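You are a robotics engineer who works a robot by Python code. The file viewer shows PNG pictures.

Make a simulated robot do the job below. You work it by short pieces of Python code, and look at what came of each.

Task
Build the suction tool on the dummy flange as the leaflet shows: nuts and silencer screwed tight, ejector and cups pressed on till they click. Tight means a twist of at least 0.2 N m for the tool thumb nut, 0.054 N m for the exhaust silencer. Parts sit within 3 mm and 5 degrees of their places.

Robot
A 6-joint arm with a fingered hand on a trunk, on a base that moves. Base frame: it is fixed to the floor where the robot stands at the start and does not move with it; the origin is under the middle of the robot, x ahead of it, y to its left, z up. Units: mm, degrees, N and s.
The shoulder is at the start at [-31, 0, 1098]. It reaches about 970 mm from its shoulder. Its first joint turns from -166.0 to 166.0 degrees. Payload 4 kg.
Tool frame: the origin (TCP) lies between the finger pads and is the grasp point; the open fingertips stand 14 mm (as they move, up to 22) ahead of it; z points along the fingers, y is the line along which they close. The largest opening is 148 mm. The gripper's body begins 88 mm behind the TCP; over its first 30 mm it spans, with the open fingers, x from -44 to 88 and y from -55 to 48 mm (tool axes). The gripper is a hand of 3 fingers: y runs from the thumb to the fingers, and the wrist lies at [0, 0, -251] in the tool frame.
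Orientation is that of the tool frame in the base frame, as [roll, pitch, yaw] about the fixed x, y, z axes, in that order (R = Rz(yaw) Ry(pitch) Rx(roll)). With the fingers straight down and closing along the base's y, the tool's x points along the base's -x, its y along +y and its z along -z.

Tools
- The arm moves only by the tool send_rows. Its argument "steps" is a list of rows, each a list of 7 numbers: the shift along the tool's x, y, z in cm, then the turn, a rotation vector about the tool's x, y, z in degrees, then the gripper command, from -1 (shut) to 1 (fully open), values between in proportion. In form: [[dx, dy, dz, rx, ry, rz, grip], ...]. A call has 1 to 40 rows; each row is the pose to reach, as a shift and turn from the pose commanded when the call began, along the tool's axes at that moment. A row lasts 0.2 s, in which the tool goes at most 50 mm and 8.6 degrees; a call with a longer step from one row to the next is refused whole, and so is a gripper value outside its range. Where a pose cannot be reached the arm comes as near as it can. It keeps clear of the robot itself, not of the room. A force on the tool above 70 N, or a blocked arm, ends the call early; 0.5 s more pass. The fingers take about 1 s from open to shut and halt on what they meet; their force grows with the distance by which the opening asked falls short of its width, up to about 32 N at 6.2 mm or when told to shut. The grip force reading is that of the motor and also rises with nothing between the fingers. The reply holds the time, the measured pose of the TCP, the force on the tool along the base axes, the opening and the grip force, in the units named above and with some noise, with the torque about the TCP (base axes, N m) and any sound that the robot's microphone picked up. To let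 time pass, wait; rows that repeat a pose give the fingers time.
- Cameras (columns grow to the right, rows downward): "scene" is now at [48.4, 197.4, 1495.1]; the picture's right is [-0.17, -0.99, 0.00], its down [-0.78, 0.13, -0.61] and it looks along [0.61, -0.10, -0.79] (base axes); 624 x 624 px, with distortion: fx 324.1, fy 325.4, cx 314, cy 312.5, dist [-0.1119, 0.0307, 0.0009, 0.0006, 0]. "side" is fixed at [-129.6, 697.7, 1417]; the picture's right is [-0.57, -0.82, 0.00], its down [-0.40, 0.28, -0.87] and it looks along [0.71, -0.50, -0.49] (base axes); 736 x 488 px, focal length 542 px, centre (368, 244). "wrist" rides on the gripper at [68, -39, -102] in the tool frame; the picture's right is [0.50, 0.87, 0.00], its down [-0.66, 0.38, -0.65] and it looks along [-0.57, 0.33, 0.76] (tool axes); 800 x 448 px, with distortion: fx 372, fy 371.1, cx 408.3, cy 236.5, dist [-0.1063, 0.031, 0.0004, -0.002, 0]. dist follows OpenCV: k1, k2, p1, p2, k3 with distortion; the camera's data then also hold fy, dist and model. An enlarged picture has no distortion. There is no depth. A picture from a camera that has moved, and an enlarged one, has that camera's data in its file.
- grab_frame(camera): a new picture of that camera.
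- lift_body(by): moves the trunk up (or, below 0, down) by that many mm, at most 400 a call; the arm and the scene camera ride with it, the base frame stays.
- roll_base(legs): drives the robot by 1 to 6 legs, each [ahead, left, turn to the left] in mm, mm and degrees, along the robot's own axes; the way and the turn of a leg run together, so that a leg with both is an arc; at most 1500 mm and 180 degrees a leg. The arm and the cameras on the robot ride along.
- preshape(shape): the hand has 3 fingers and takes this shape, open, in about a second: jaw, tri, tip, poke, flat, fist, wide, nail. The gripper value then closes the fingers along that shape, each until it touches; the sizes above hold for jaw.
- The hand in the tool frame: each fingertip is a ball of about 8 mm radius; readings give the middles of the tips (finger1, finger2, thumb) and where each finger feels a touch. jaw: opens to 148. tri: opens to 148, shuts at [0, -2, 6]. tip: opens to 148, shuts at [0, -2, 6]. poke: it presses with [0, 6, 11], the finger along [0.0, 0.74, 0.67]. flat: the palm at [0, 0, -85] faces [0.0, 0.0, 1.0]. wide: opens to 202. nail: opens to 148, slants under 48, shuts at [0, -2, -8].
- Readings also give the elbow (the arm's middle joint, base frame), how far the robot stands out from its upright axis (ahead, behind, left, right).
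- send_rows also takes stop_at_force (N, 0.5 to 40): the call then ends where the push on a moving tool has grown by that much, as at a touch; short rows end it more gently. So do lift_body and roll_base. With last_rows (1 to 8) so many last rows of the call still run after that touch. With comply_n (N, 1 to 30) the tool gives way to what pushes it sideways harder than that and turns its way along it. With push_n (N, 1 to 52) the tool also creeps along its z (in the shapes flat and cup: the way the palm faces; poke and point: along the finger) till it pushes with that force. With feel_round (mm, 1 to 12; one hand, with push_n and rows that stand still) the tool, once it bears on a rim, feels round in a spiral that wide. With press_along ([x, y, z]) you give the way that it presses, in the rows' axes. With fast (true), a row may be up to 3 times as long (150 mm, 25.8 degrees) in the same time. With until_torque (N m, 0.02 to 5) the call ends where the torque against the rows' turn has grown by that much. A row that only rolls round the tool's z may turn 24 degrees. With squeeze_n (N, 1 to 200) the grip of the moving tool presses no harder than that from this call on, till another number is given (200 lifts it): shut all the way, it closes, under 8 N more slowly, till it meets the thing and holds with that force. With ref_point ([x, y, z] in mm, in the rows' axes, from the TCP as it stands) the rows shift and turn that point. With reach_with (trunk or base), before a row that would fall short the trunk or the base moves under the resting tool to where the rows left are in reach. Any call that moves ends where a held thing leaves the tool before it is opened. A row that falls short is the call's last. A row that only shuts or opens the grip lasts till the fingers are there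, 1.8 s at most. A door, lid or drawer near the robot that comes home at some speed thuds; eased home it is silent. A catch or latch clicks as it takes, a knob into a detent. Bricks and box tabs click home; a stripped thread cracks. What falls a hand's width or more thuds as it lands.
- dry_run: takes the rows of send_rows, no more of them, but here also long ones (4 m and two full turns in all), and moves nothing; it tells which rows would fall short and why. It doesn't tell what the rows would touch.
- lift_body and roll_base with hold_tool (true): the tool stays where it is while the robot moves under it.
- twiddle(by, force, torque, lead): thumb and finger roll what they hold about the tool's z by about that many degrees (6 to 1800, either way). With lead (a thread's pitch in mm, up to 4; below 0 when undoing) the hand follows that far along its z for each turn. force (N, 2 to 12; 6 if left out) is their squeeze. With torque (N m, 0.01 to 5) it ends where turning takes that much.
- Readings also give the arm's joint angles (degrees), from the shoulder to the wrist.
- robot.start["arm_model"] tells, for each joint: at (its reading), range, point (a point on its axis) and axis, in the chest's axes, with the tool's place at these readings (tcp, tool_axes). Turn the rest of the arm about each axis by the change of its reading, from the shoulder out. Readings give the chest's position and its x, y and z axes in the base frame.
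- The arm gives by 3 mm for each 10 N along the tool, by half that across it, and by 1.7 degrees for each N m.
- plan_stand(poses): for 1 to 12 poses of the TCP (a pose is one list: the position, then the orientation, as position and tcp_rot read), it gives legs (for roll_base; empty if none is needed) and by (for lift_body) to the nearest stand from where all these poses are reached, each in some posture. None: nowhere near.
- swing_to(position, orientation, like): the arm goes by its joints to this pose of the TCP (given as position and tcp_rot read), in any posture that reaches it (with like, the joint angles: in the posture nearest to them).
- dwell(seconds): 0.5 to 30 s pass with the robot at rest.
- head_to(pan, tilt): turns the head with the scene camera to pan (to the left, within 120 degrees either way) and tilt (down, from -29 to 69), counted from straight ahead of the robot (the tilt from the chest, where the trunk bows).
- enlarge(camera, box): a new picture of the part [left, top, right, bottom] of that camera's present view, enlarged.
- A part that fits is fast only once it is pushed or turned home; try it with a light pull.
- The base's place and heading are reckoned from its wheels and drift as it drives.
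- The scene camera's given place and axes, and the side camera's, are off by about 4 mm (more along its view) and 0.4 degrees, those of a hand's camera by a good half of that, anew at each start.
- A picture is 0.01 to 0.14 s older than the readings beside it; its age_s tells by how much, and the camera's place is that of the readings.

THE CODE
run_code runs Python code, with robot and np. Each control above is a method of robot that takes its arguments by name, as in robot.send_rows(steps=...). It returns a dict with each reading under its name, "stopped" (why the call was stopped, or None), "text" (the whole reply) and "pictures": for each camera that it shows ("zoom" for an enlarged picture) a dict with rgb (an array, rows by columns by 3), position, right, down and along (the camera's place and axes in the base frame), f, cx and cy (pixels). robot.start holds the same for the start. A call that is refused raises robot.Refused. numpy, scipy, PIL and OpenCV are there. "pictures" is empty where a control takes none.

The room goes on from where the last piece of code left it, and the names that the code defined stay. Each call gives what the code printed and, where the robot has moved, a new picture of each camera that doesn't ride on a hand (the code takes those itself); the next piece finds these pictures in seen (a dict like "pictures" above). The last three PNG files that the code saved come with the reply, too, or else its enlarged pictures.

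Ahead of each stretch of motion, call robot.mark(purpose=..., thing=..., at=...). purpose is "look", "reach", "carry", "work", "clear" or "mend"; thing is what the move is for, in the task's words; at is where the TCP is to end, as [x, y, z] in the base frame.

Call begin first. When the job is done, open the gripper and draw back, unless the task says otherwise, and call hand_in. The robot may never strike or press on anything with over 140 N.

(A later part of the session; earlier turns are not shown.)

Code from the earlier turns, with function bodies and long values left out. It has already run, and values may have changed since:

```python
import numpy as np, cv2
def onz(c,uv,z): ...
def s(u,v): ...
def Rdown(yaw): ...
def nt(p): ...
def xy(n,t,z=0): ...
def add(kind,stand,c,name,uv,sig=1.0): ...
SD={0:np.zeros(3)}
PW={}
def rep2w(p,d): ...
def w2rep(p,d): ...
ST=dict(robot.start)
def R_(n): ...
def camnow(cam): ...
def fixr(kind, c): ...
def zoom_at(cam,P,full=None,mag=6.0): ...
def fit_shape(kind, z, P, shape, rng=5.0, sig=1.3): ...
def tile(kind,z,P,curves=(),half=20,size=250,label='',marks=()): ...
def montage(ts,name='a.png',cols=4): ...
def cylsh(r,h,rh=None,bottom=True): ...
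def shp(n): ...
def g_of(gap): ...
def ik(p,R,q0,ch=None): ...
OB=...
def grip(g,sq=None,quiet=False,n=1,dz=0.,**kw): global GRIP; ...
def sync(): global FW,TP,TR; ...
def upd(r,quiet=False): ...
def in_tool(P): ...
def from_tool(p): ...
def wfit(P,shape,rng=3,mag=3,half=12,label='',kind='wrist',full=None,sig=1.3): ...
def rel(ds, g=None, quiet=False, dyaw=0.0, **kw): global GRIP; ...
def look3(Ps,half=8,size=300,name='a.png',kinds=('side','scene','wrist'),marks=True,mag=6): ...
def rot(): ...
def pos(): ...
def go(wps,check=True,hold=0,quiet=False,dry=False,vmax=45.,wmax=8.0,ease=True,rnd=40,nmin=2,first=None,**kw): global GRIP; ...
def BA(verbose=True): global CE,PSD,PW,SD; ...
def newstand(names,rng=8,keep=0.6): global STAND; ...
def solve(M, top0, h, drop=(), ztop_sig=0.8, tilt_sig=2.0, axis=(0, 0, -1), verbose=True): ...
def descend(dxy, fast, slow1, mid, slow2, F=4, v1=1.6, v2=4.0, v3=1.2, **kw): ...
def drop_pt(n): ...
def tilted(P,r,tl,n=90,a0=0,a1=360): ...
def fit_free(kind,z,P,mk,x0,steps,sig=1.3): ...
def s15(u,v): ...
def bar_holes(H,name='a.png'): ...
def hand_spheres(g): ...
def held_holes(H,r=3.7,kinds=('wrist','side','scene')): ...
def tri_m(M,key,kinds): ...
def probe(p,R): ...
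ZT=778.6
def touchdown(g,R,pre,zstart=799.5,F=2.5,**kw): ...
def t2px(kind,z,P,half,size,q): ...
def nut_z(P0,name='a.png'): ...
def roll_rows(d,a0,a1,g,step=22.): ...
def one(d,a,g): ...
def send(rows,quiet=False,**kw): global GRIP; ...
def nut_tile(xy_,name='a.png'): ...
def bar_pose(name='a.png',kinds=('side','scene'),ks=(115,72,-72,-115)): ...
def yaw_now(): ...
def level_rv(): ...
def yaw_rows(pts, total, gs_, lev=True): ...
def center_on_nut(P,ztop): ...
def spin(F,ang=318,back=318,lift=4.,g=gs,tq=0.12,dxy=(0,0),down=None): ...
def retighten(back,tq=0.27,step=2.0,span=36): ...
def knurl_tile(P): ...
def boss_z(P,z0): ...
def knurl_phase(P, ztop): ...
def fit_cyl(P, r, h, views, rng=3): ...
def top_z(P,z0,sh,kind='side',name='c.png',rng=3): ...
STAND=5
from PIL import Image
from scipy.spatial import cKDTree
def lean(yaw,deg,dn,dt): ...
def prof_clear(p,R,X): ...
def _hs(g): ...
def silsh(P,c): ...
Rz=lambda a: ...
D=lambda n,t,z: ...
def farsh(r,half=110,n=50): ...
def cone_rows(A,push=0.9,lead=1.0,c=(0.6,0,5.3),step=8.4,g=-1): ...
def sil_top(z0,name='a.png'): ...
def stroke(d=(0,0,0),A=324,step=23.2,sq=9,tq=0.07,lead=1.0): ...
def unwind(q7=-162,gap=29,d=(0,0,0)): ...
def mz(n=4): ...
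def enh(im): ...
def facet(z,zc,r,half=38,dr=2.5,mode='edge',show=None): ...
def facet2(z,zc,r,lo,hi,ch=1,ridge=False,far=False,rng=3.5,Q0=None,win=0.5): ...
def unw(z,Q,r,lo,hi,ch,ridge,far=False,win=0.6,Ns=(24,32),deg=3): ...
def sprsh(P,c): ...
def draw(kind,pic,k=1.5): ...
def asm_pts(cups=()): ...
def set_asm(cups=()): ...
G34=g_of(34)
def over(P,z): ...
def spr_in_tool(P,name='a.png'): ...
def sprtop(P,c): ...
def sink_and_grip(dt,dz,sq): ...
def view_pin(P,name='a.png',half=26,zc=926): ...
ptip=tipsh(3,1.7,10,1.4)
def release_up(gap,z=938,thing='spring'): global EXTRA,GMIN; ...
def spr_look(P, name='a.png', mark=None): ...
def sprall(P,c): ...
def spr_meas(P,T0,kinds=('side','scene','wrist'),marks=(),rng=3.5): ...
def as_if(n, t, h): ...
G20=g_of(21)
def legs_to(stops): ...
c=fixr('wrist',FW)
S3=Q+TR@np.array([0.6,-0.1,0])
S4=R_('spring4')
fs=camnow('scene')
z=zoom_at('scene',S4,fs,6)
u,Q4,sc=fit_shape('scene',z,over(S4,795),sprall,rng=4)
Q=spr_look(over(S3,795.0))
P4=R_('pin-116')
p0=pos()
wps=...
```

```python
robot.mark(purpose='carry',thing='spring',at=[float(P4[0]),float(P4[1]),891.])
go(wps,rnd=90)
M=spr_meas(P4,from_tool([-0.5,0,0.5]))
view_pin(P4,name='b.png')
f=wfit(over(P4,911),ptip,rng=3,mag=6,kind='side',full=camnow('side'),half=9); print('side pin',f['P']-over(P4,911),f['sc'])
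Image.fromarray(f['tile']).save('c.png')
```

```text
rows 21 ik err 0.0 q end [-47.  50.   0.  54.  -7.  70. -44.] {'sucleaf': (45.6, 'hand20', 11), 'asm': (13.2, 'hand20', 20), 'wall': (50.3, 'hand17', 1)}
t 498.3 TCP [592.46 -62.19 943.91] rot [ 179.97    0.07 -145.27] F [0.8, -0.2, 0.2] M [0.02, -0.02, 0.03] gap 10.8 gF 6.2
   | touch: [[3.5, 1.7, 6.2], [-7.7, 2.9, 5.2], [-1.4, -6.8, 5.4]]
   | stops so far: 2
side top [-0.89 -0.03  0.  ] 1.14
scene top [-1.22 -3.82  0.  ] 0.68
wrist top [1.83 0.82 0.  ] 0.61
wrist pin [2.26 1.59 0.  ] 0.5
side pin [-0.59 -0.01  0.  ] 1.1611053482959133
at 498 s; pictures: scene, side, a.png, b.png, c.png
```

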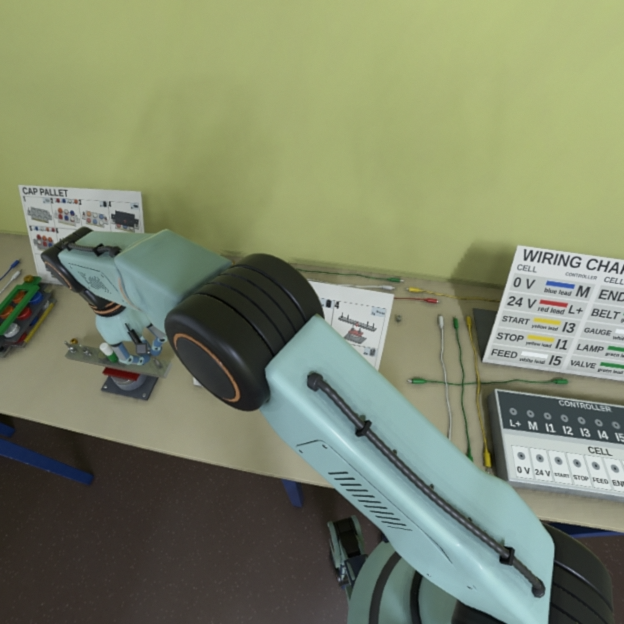

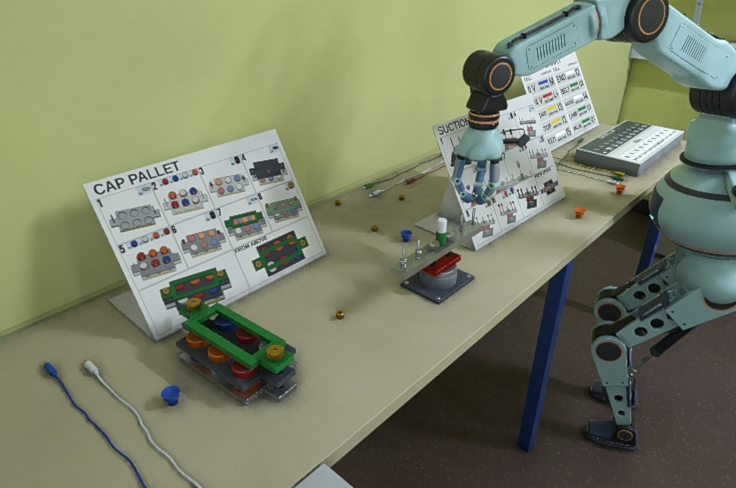

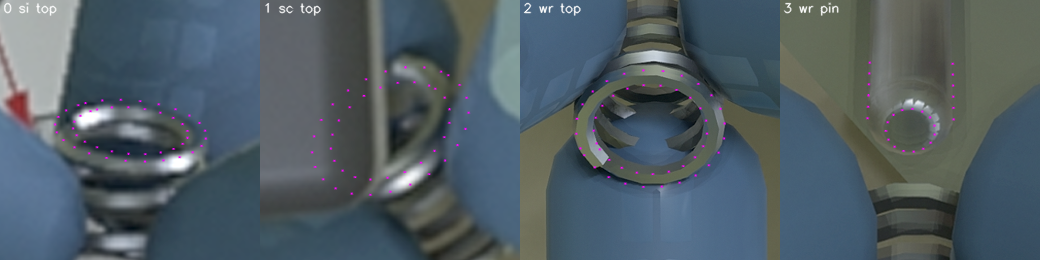

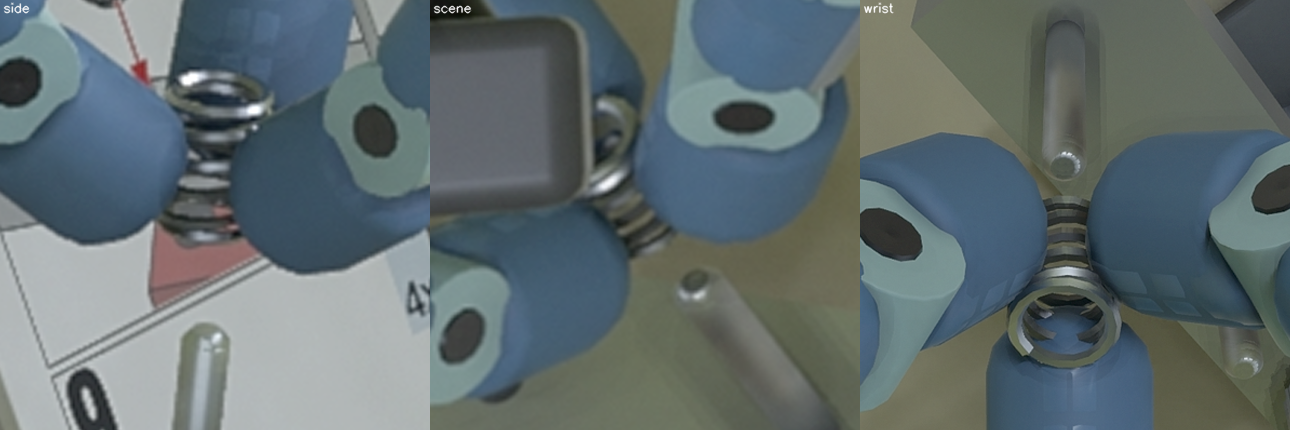

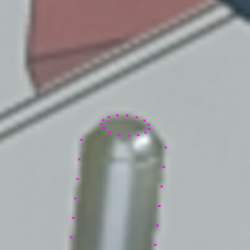

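```python
T,B,x=solve(M,from_tool([0,0,0.5]),16.0,drop=(1,),ztop_sig=1.5); off=(T-P4)[:2]; print('top off',off,'T-pos',T-pos())
dd=-(off+np.array([0.6,0.45])); print(dd)
assert np.linalg.norm(dd)<2.5
descend(dd,13,22,49,T[2]-16.7-872-1.2,F=2.5,v1=2.2,v2=5,v3=2.3)
view_pin(P4,zc=890,half=36)
```

```text
shot [-1.94 -1.06 -0.76] top [592.54 -62.52 943.05] +- [0.17 0.19 0.17] tilt [0. 0.] +- [2. 2.] bottom [592.54 -62.52 927.05] 
 res [-0.  -0.   0.  -0.   0.1 -0.2]
top off [0.38 1.25] T-pos [ 0.81  0.68 -0.8 ]
[-0.98 -1.7 ]
t 501.8 TCP [591.29 -64.65 890.12] rot [ 179.91    0.13 -145.28] F [0.7, 0.6, -0.5] M [0.03, 0.03, 0.02] gap 10.8 gF 4.2
   | touch: [[4.8, 2.5, 6.2], [-7.0, 3.0, 4.9], [-0.7, -6.6, 5.4]]
   | stops so far: 2
went down 53.8 of 53.15146097371591
at 502 s; pictures: scene, side, a.png
```

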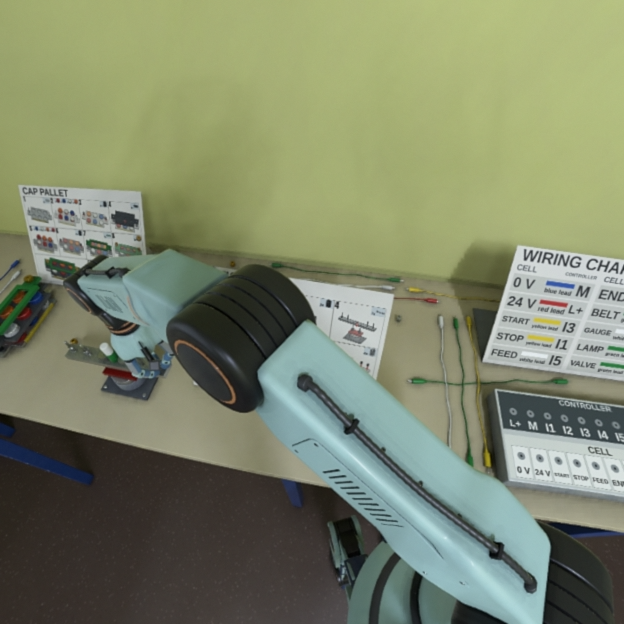

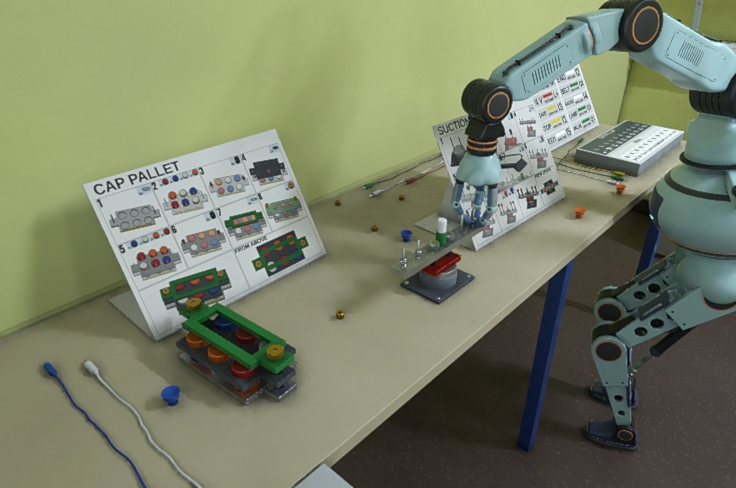

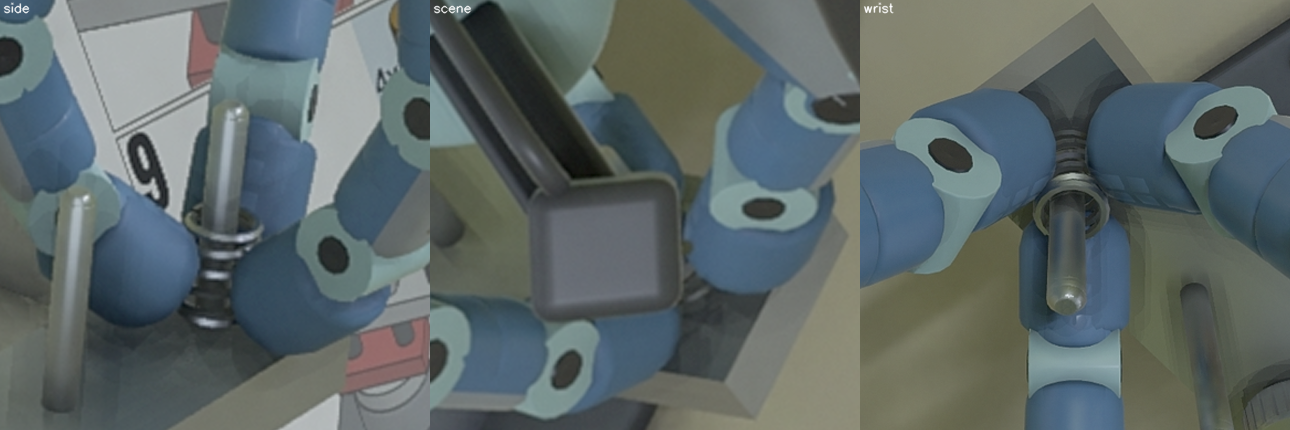

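```python
p0=pos(); EXTRA=[]; GMIN=-1; S4=over(R_('spring4'),795)
robot.mark(purpose='clear',thing='spring',at=[float(p0[0]),float(p0[1]),945.])
go([(over(p0,940),None,G20)],first=G20,check=False,vmax=25,ease=False,quiet=True)
robot.mark(purpose='reach',thing='spring',at=[float(S4[0]),float(S4[1]),796.])
wps=[(over(p0+D(0,-30,0),1010),None,G20),(xy(640,-520,1095),None,G34),(xy(800,-700,1095),None),(over(S4,950),Rdown(225)),(over(S4,801),Rdown(225))]
go(wps,rnd=90)
Q=spr_look(S4); Image.fromarray(FW['rgb']).save('b.png')
look3([over(P4,890)],half=36,size=400,kinds=('side','scene'),marks=False,name='c.png')
```

```text
rows 24 ik err 0.0 q end [  12.   45.    0.   85.    3.   41. -117.] {'sucleaf': (29.0, 'hand0', 13), 'asm': (31.6, 'hand4', 0)}
t 508.9 TCP [ 996.01 -518.6   802.79] rot [-179.93   -0.06 -134.92] F [0.2, -0.4, 0.3] M [0.0, -0.02, -0.02] gap 32.2 gF 0.1
   | stops so far: 2
spring seen off [ 0.77 -1.02] sc 0.78 in tool [1.88 0.38 7.79] by reading [1.31 1.75 8.39] by landmark [1.7  1.64 7.79]
at 509 s; pictures: scene, side, a.png, b.png, c.png
```

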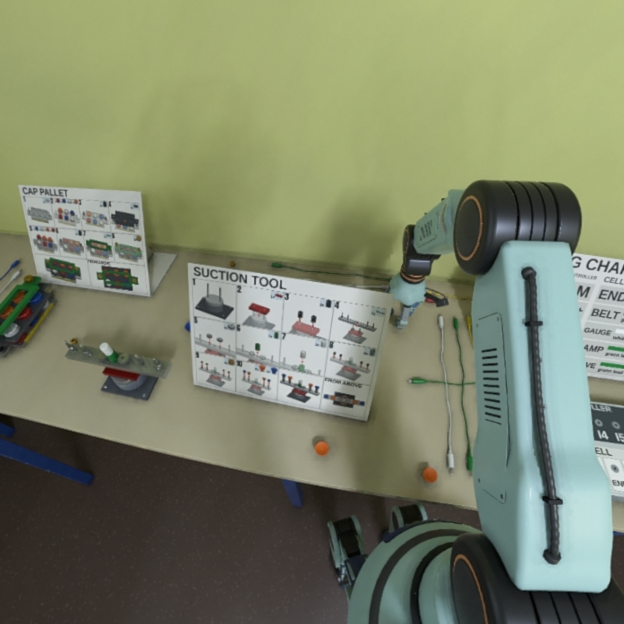

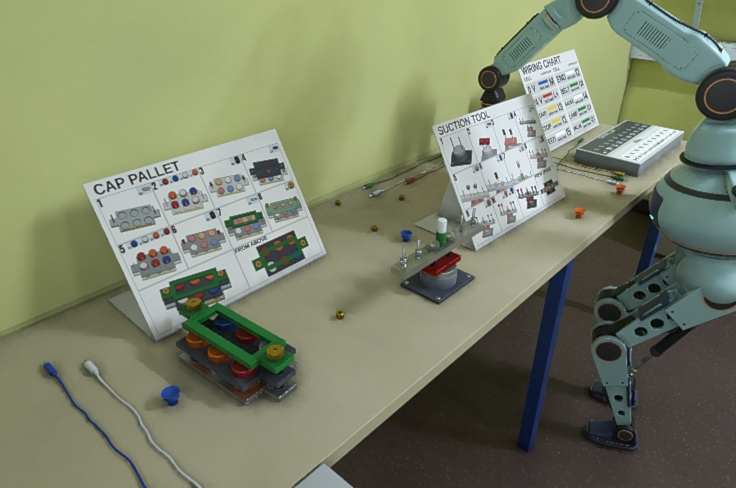

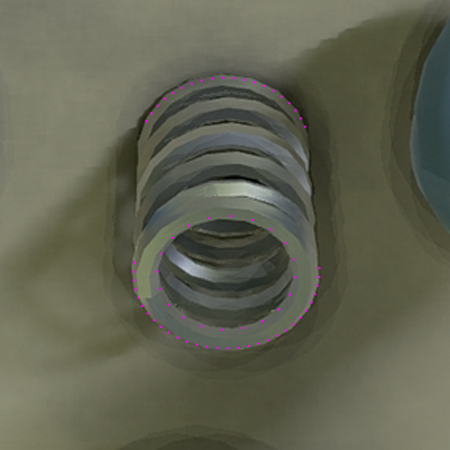

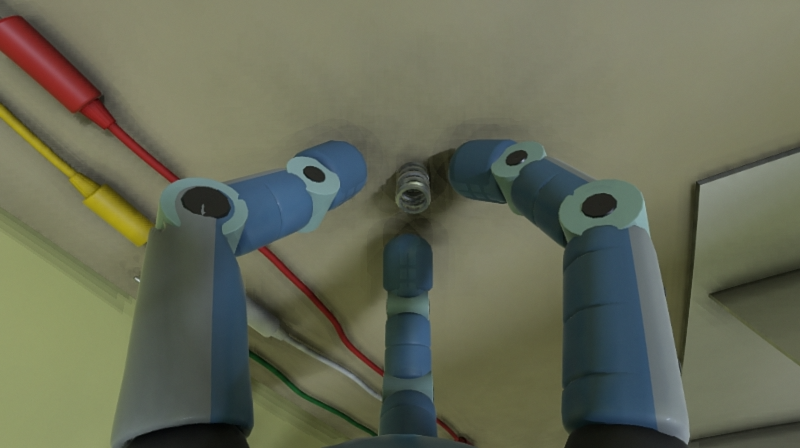

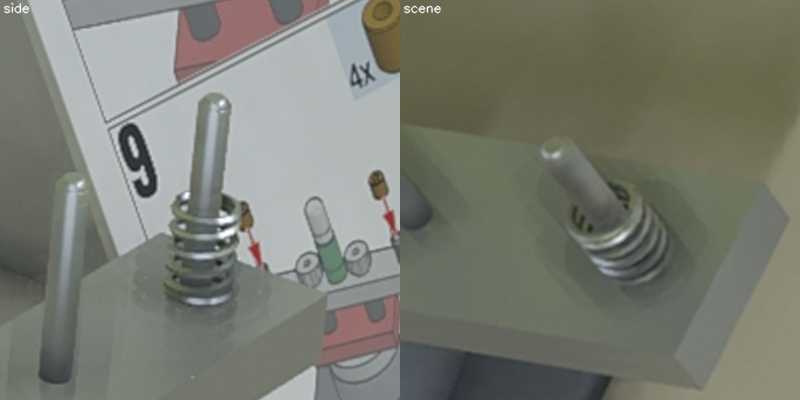

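```python
sink_and_grip((2.0,0.9),6.4,6)
print(ST['fingertips']); assert 8<ST['finger_gap']<14
look3([over(S4,790)],half=22,size=450,kinds=('wrist',),marks=False)
W=lambda n: w2rep(PW[n],SD[6])
cM=rep2w(xy(303,-112,0),SD[6]); cM=nt(w2rep(cM,SD[STAND])); print('M in the present frame',cM)
f,Rr=as_if(cM[0],cM[1],11.5); R0=rot()
for n,z,y in(('pin-72',990,222),('pin-72',889,222),('pin-116',905,222),('pin72',905,222),('pin116',905,222),('or2',800,150),('blue2',800,222),('bush4',795,200)):
    p=f(over(R_(n),z)); yy=y+ST['robot x, y, heading'][2]-11.5
    rows=[[*map(float,R0.T@(pos()+[0,0,200]-pos())/10),0,0,0,-1],[*map(float,R0.T@(over(p,1000)-pos())/10),0,0,float(-(yy-225)),-1],[*map(float,R0.T@(p-pos())/10),0,0,float(-(yy-225)),-1]]
    print(n,z,ik(p,Rdown(yy),[0,30,0,100,0,40,-100])[0].round(0),robot.dry_run(steps=rows)['text'].split('\n')[0][:200])
```

```text
t 510.0 TCP [ 993.08 -519.96  796.8 ] rot [-179.79   -0.05 -134.92] F [-1.0, -0.1, -0.1] M [-0.01, -0.05, -0.03] gap 32.2 gF 0.1
   | stops so far: 2
t 511.6 TCP [ 993.   -520.07  796.9 ] rot [-179.78   -0.05 -134.92] F [0.3, 0.1, 0.3] M [0.0, 0.02, 0.02] gap 11.4 gF 6.0
   | mean force: [0.0, 0.14, 0.09]
   | touch: [[7.4, 2.8, 4.8], [-5.3, 2.3, 5.0], [1.1, -6.5, 5.1]]
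   | stops so far: 2
[[11.1, 6.3, 5.1], [-10.2, 5.8, 4.8], [-0.4, -11.9, 4.3]]
M in the present frame [ 301.85 -104.13    0.  ]
pin-72 990 [   7.   -9.    0.  138.    2.   42. -129.] every row is in reach
pin-72 889 [   7.    7.    0.  143.    3.   21. -130.] every row is in reach
pin-116 905 [  15.    5.    0.  141.    5.   25. -141.] every row is in reach
pin72 905 [-21.   6.   0. 140.  -7.  26. -93.] every row is in reach
pin116 905 [-29.   8.   0. 137.  -9.  27. -84.] every row is in reach
or2 800 [  73.   76.    0.   32.    9.   70. -124.] would fall short: row 2 (row 2: the arm is stretched; short by 6.0 mm and 0.0 degrees; another posture of the arm reaches the last pose; with reach_with the robot looks for a place from which the rows
blue2 800 [-57.  72.   0.  35.  -8.  68. -61.] every row is in reach
bush4 795 [  20.   58.    0.   59.    4.   55. -120.] every row is in reach
at 512 s; pictures: scene, side, a.png
```

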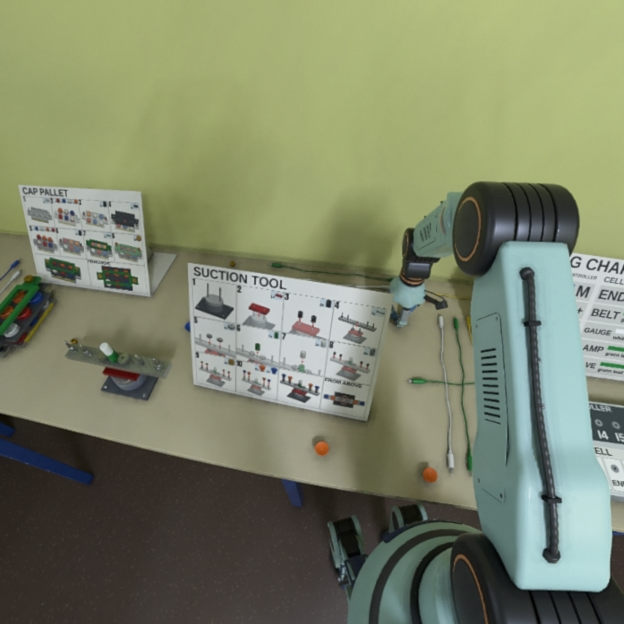

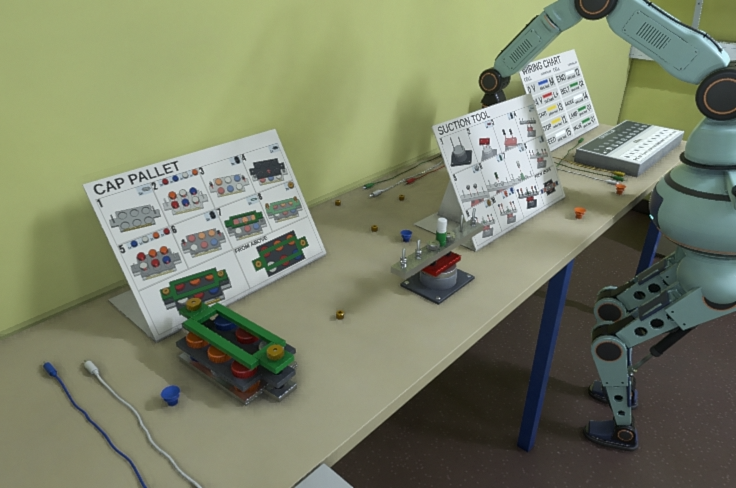

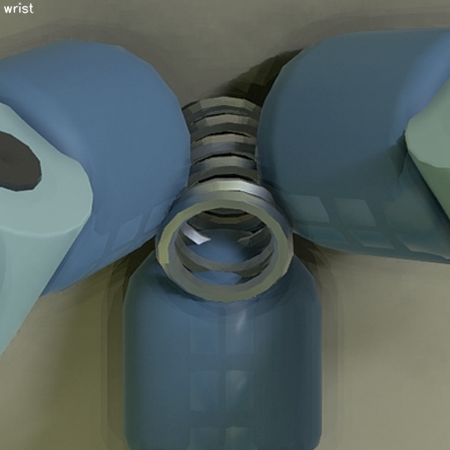

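```python
EXTRA=[(np.array([0,0,11.]),9)]; GMIN=g_of(11); p0=pos(); P3=R_('pin-72')
robot.mark(purpose='carry',thing='spring',at=[float(P3[0]),float(P3[1]),891.])
go([(over(p0,850),None),(xy(780,-755,950),None),(xy(598,-735,990),Rdown(240))],rnd=80)
L=legs_to([(80,-525,11.5),(cM[0],cM[1],11.5)]); print(L)
r=robot.roll_base(legs=L); upd(r); print(ST['robot x, y, heading'],nt(np.r_[ST['robot x, y, heading'][:2],0]),nt(pos()))
newstand(['bush1','bush2','bush3','bush4','blue1','blue2','screwFL','or1','or2'],rng=14)
print(SD[STAND])
```

```text
rows 11 ik err 0.0 q end [  11.   -7.    0.  136.    2.   42. -131.] {'sucleaf': (46.4, 'hand6', 7)}
t 514.3 TCP [ 733.63 -601.28  988.97] rot [ 179.92    0.1  -120.34] F [-0.1, 0.2, -0.2] M [-0.01, 0.01, 0.02] gap 11.4 gF 6.1
   | touch: [[7.2, 2.7, 5.1], [-5.1, 3.8, 6.2], [0.6, -6.7, 5.3]]
   | stops so far: 2
[[-196.27049048112747, 299.3164188706239, -20.799999999999997], [221.84913632920535, 420.8743707277886, 0.0]]
t 521.1 TCP [600.21 -54.9  988.7 ] rot [ 179.94   -0.03 -142.27] F [0.6, 0.2, -0.4] M [0.0, 0.02, 0.0] gap 11.4 gF 5.7
   | touch: [[5.8, 2.8, 4.8], [-4.6, 3.1, 5.7], [1.1, -7.2, 4.9]]
   | stops so far: 2
[323.0, -53.2, 9.8] [ 305.91 -116.53    0.  ] [ 577.09 -172.82  989.3 ]
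bush1 [ 6.05 -7.6 ] 1.05 True; bush2 [  3.23 -10.32] 1.1 True; bush3 [  3.27 -12.21] 1.12 True; bush4 [  1.36 -11.52] 1.11 True; blue1 [ 2.87 -9.41] 0.87 True; blue2 [ 9.68 -7.29] 0.88 False; screwFL [ 3.77 -6.94] 1.18 True; or1 [-2.16 -7.75] 1.09 False; 
rms mm 0.25 stand [-0.36 -3.95  0.33]
scene [-0.3   0.06  0.43 -0.32 -0.01 -0.1 ] +- [1.1  0.8  1.74 0.03 0.07 0.09]
side [ 0.26  3.36 -0.58  0.14  0.23  0.03] +- [1.97 0.83 2.46 0.03 0.1  0.06]
wrist [-0.6  -0.24 -1.09  0.25 -0.06  0.01] +- [0.7  0.73 0.91 0.06 0.09 0.1 ]
  worst scene 0 T capleaf FL [2.06 0.48]
  worst scene 0 or2 [ 1.49 -1.38]
  worst wrist 0 spring1 [-0.18  1.03]
[-0.36 -3.95  0.33]
at 521 s; pictures: scene, side, c.png
```

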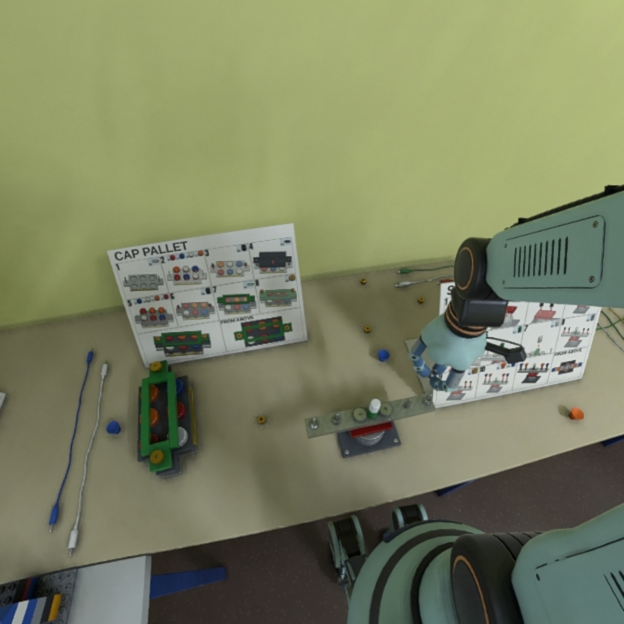

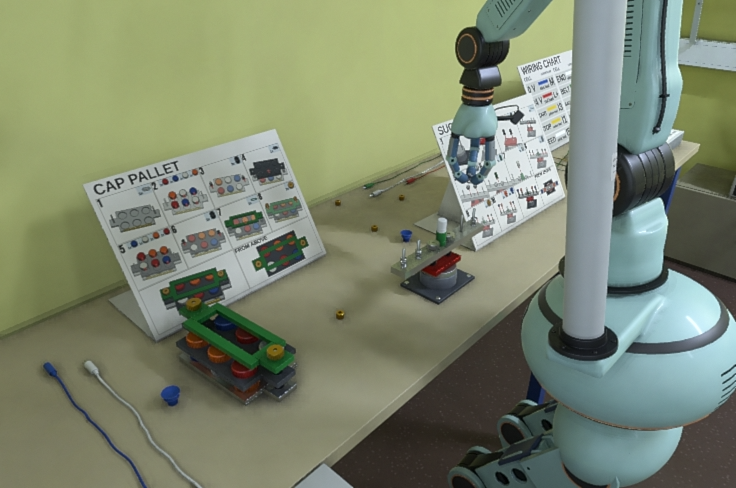

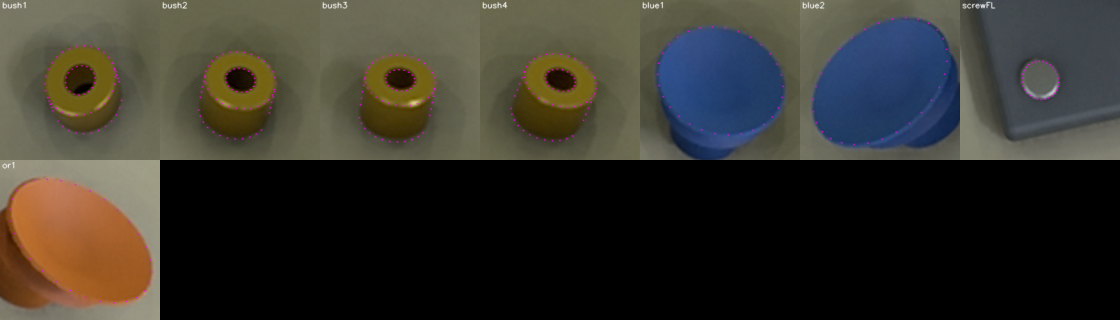

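```python
full=camnow('scene')
for n in('blue2','or1','screwFR'):
    f=wfit(R_(n),shp(n),rng=3,mag=6,kind='scene',full=full,label=n,half=18); print(n,(f['P']-R_(n))[:2],round(f['sc'],2))
    if f['sc']>0.7 and np.linalg.norm(f['P']-R_(n))<2: add('scene',STAND,f['z'],n,f['u'],0.4)
BA()
P3=R_('pin-72'); print(nt(P3))
go([(over(P3,960),Rdown(222)),(over(P3,944),Rdown(222))],rnd=15,vmax=20)
M=spr_meas(P3,from_tool([0.5,0,0.5]))
view_pin(P3,name='b.png')
T,B,x=solve(M,from_tool([0,0,0.5]),16.0,ztop_sig=1.5); off=(T-P3)[:2]; print('top off',off,'T-pos',T-pos())
```

```text
blue2 [ 0.09 -0.12] 0.87
or1 [-0.24 -0.11] 1.09
screwFR [-0.03 -0.03] 1.14
rms mm 0.25 stand [-0.34 -3.95  0.34]
scene [-0.26  0.05  0.43 -0.32 -0.01 -0.1 ] +- [1.09 0.8  1.74 0.03 0.07 0.09]
side [ 0.22  3.33 -0.59  0.14  0.23  0.03] +- [1.97 0.83 2.46 0.03 0.1  0.06]
wrist [-0.61 -0.24 -1.09  0.25 -0.06  0.  ] +- [0.7  0.73 0.91 0.06 0.09 0.1 ]
  worst scene 0 T capleaf FL [2.06 0.49]
  worst scene 0 or2 [ 1.54 -1.38]
  worst wrist 0 spring1 [-0.18  1.03]
[ 567.39 -144.23  872.01]
rows 5 ik err 0.0 q end [   5.   -3.    0.  141.    2.   32. -128.] {'asm': (13.2, 'hand20', 4)}
t 522.5 TCP [583.58 -28.56 944.15] rot [-179.88   -0.06 -137.99] F [-0.1, -0.6, 1.1] M [-0.01, 0.04, 0.02] gap 11.4 gF 6.0
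   | touch: [[7.4, 2.8, 4.9], [-5.1, 2.5, 6.1], [1.9, -7.4, 4.9]]
   | stops so far: 2
side top [ 0.56 -1.47  0.  ] 0.97
scene top [ 0.27 -1.21  0.  ] 0.82
wrist top [ 0.81 -0.26  0.  ] 0.58
wrist pin [0.39 0.54 0.  ] 0.55
shot [-0.35 -0.26 -0.49] top [583.43 -30.01 943.88] +- [0.14 0.13 0.17] tilt [0. 0.] +- [2. 2.] bottom [583.43 -30.01 927.88] 
 res [-0.  -0.1 -0.2 -0.4  0.3 -0.3 -0.3  0.2]
top off [-1.33 -1.8 ] T-pos [-0.31 -1.13 -0.69]
at 522 s; pictures: scene, side, a.png, b.png
```

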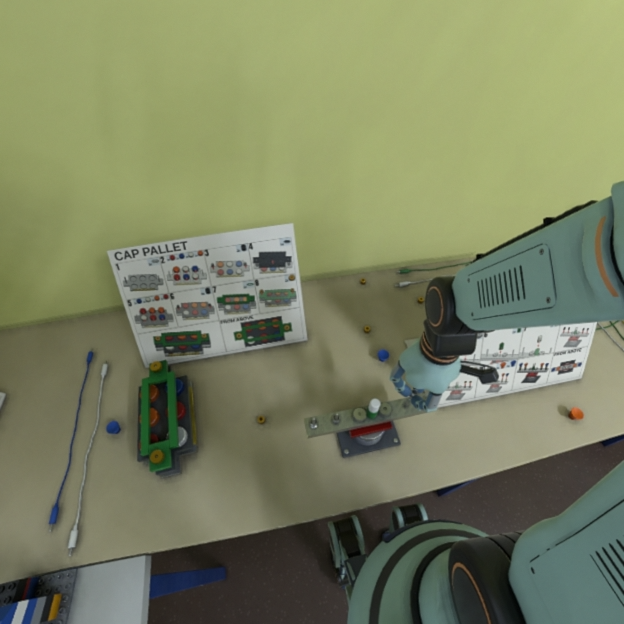

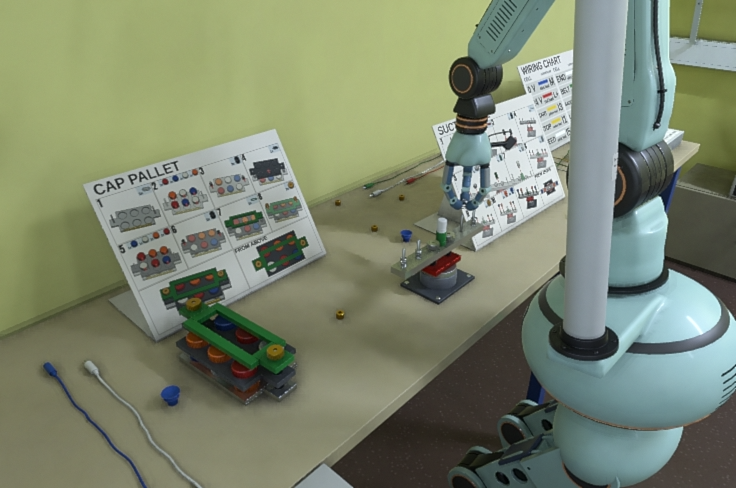

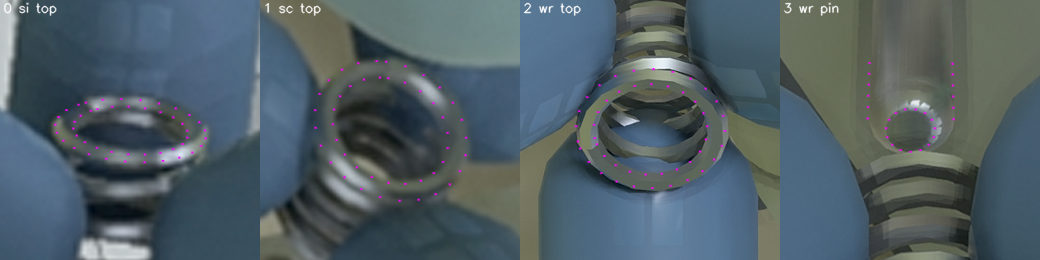

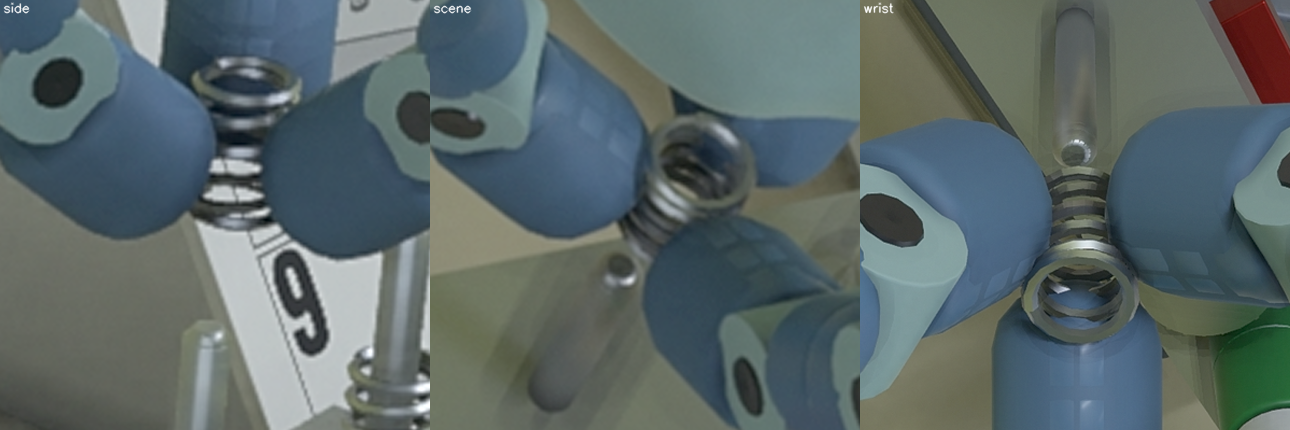

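```python
descend((1.4,1.85),13,23,50,T[2]-16.7-872-1.2,F=2.5,v1=2.2,v2=5,v3=2.3)
view_pin(P3,zc=890,half=36)
```

```text
t 526.0 TCP [585.7  -27.32 891.75] rot [-179.96    0.07 -138.02] F [0.2, -0.6, -0.2] M [0.01, 0.02, 0.0] gap 11.4 gF 5.9
   | touch: [[6.9, 3.3, 5.1], [-6.2, 1.8, 5.7], [1.5, -7.0, 5.1]]
   | stops so far: 2
went down 52.7 of 53.98408564883577
at 526 s; pictures: scene, side, a.png
```

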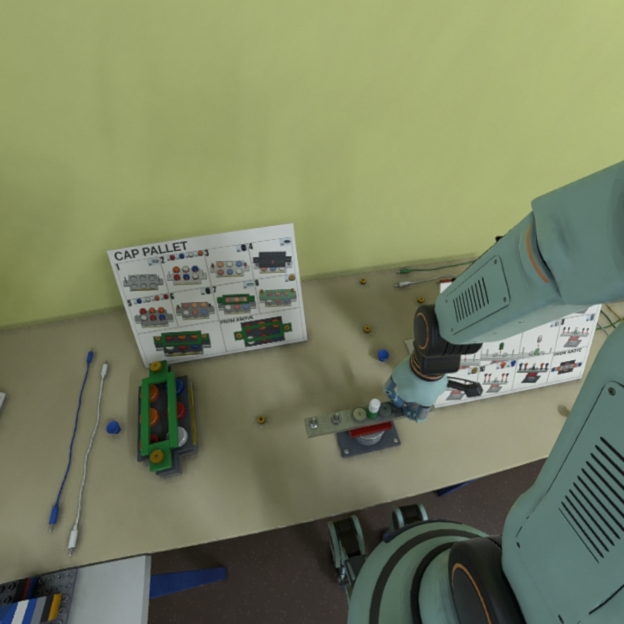

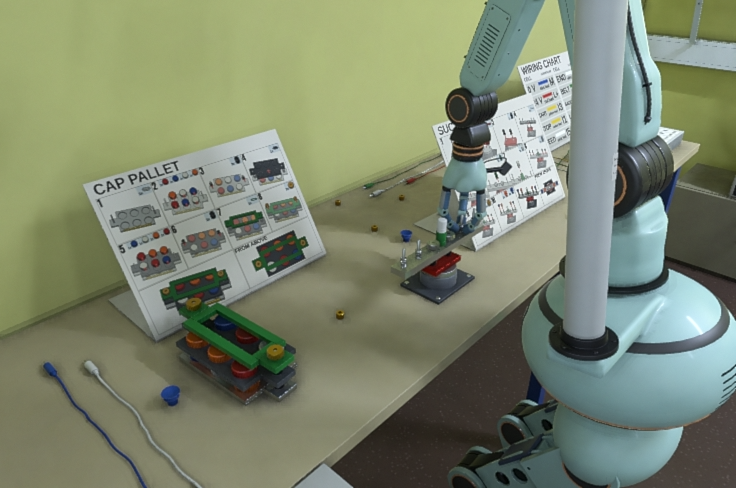

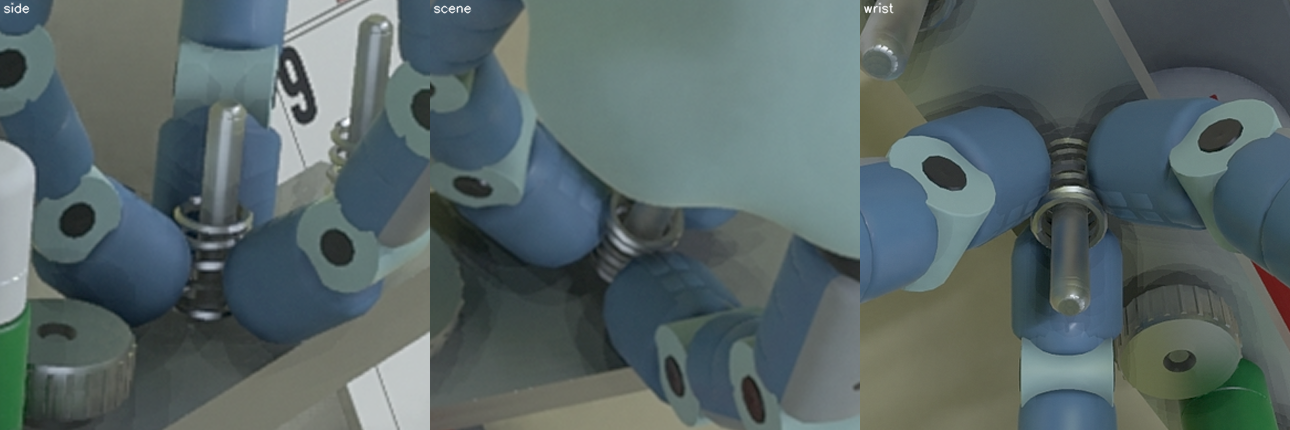

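```python
fl={k:camnow(k) for k in('side','scene')}; ts=[]; BX={}
for n in('bush1','bush2','bush3','bush4'):
    P=R_(n); vs=[(k,zoom_at(k,P,fl[k],6)) for k in('side','scene')]
    x=fit_cyl(P,7.9,11,vs); BX[n]=x; print(n,(x[:3]-P).round(2),x[2].round(2),x[3].round(2),nt(x[:3]).round(1))
    ts+=[tile(k,z,x[:3]-[0,0,5],cylsh(x[3],x[2]-ZT)(x[:3],fixr(k,z)),half=14,size=240) for k,z in vs]
montage(ts,'a.png',cols=4)
B3=R_('bush3'); ts=[]
for k in('side','scene'):
    z=zoom_at(k,B3,fl[k],6); cs=[np.array([xy(n_,t_,ZT) for t_ in np.arange(-300,-80,2)]) for n_ in(1020,1030,1040)]
    ts.append(tile(k,z,B3,cs,half=70,size=500))
montage(ts,'b.png',cols=2)
pts=[xy(n_,t_,z_) for t_ in np.arange(-660,-236,8) for n_,z_ in zip(np.linspace(722,772,30),np.linspace(1040,780,30))]
OB['strut']=cKDTree(np.array(pts))
```

```text
bush1 [-0.15 -0.05 -0.31] 789.02 7.9 [629.8 151.  789. ]
bush2 [-0.46  0.27  0.09] 789.45 7.72 [ 821.9 -152.   789.5]
bush3 [-0.52  0.2  -0.17] 789.18 7.78 [ 994.9 -192.   789.2]
bush4 [-0.62  0.35  0.  ] 789.42 7.71 [ 890.8 -336.4  789.4]
at 526 s; pictures: a.png, b.png
```

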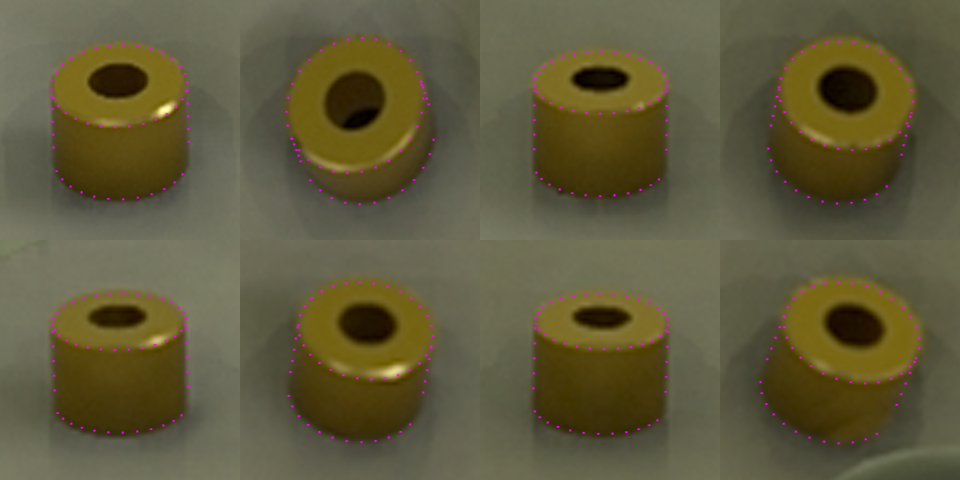

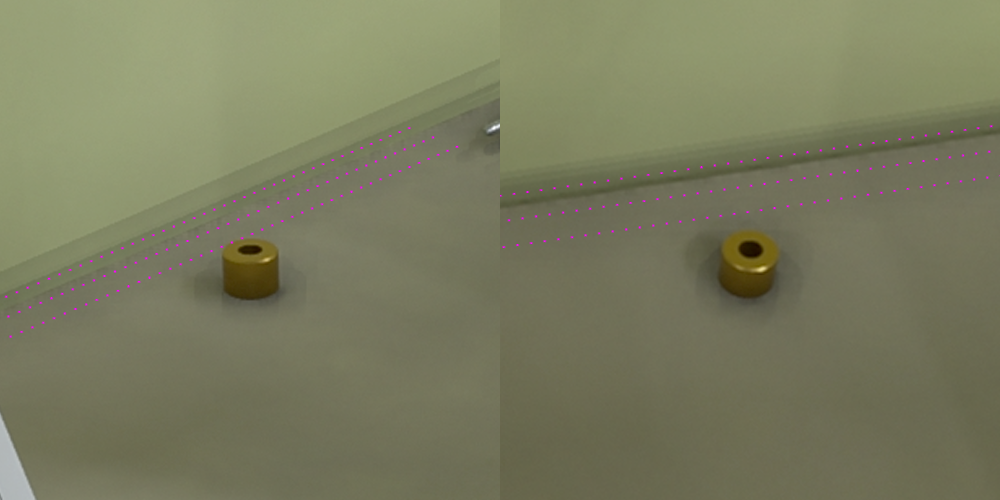

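```python
WALL=1036.0
p0=pos(); EXTRA=[]; GMIN=-1; B2=R_('bush2'); G36=g_of(36)
robot.mark(purpose='clear',thing='spring',at=[float(p0[0]),float(p0[1]),940.])
go([(over(p0,936),None,G20)],first=G20,check=False,vmax=25,ease=False,quiet=True)
robot.mark(purpose='reach',thing='brass bush',at=[float(B2[0]),float(B2[1]),794.])
wps=[(over(p0+D(50,0,0),950),Rdown(205),G20),(over(B2,880),Rdown(162),G36),(over(B2,800),Rdown(162))]
go(wps,rnd=60)
def bush_look(P,name='a.png'):
    f=wfit(P,shp('bush'),rng=4,mag=3.5,half=16); Image.fromarray(f['tile']).resize((400,400)).save(name)
    a=in_tool(f['P']); b=TR.T@(P-pos()); print('bush seen off',(f['P']-P)[:2],'sc',round(f['sc'],2),'in tool',a,'by reading',b); return a,b
a,b=bush_look(B2)
look3([over((P3+R_('pin-116'))/2,890)],half=45,size=450,kinds=('side','scene'),marks=False,name='c.png')
```

```text
rows 11 ik err 0.0 q end [  3.  42.   0.  93.   1.  36. -65.] {'sucleaf': (36.6, 'hand10', 4), 'asm': (10.0, 'hand0', 0), 'strut': (39.9, 'hand10', 5)}
t 530.4 TCP [835.6   15.29 798.65] rot [-179.92    0.09  161.99] F [-0.4, 0.6, 0.5] M [0.0, 0.01, -0.02] gap 37.5 gF 0.1
   | stops so far: 2
bush seen off [-0.55 -0.93] sc 0.82 in tool [-0.45 -1.45  9.29] by reading [-0.75 -0.43  9.17]
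at 530 s; pictures: scene, side, a.png, c.png
```

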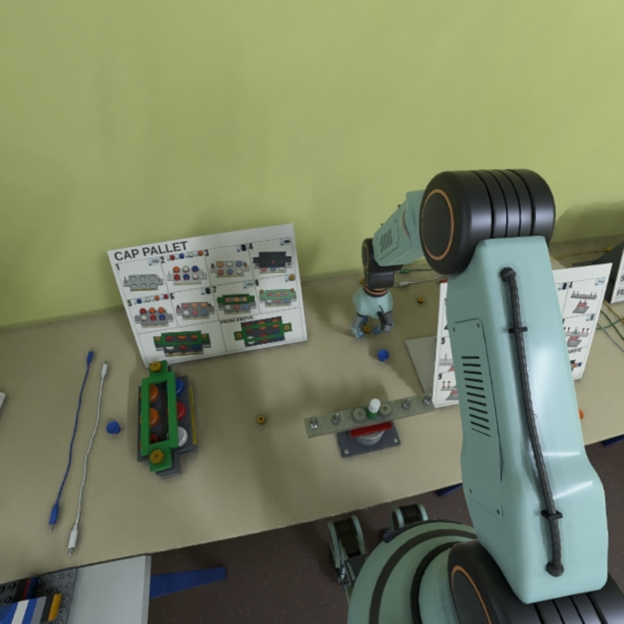

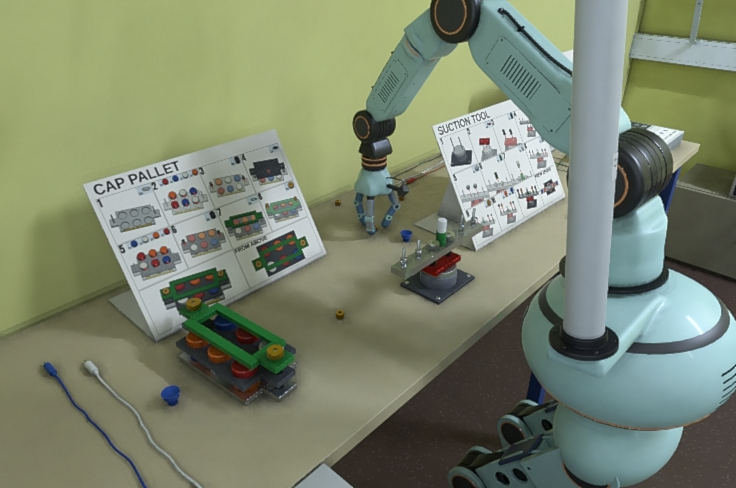

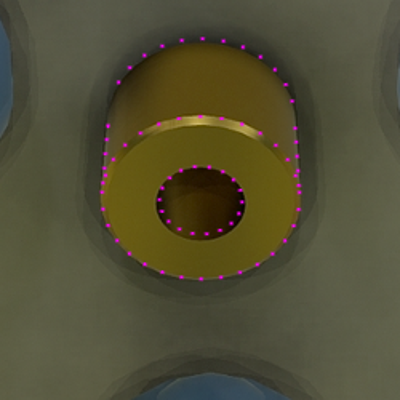

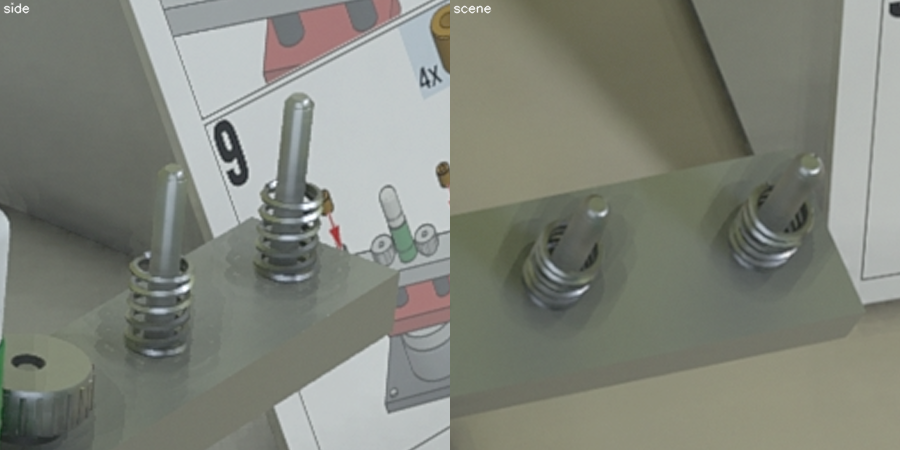

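```python
def touch_and_grip(dt,dz=8,sq=8):
    d=TR@np.array([dt[0],dt[1],0.]); n=max(2,int(np.ceil(dz/1.3)))
    rel([[d[0]*min(1,(i+1)/2),d[1]*min(1,(i+1)/2),-dz*(i+1)/n] for i in range(n)],stop_at_force=2.5)
    return grip(-1,sq)
touch_and_grip((-0.1,-0.8))
print(ST['fingertips'])
look3([over(B2,786)],half=22,size=430,marks=False)
```

```text
t 532.3 TCP [836.66  13.61 795.47] rot [-179.92    0.19  162.04] F [-0.3, 0.4, 2.7] M [0.04, -0.07, 0.01] gap 36.2 gF 0.0
   | touch: [[20.5, 12.5, 15.3], [-20.8, 13.0, 15.4], -]
   | stops so far: 2
   | stopped in row 7: the force on the tool changed by as much as was asked; the commanded pose now lies on the row's line, as far along as the tool got
t 534.0 TCP [836.26  13.51 794.88] rot [-179.85    0.16  162.03] F [-0.1, 0.0, 1.1] M [0.0, -0.04, 0.05] gap 12.4 gF 8.1
   | mean force: [0.29, 0.28, 2.39]
   | touch: [[7.3, 3.7, 5.7], [-5.8, 4.2, 5.9], [0.9, -7.4, 6.4]]
   | stops so far: 2
[[12.1, 6.2, 5.9], [-10.3, 5.8, 5.9], [0.7, -14.2, 6.3]]
at 534 s; pictures: scene, side, a.png
```

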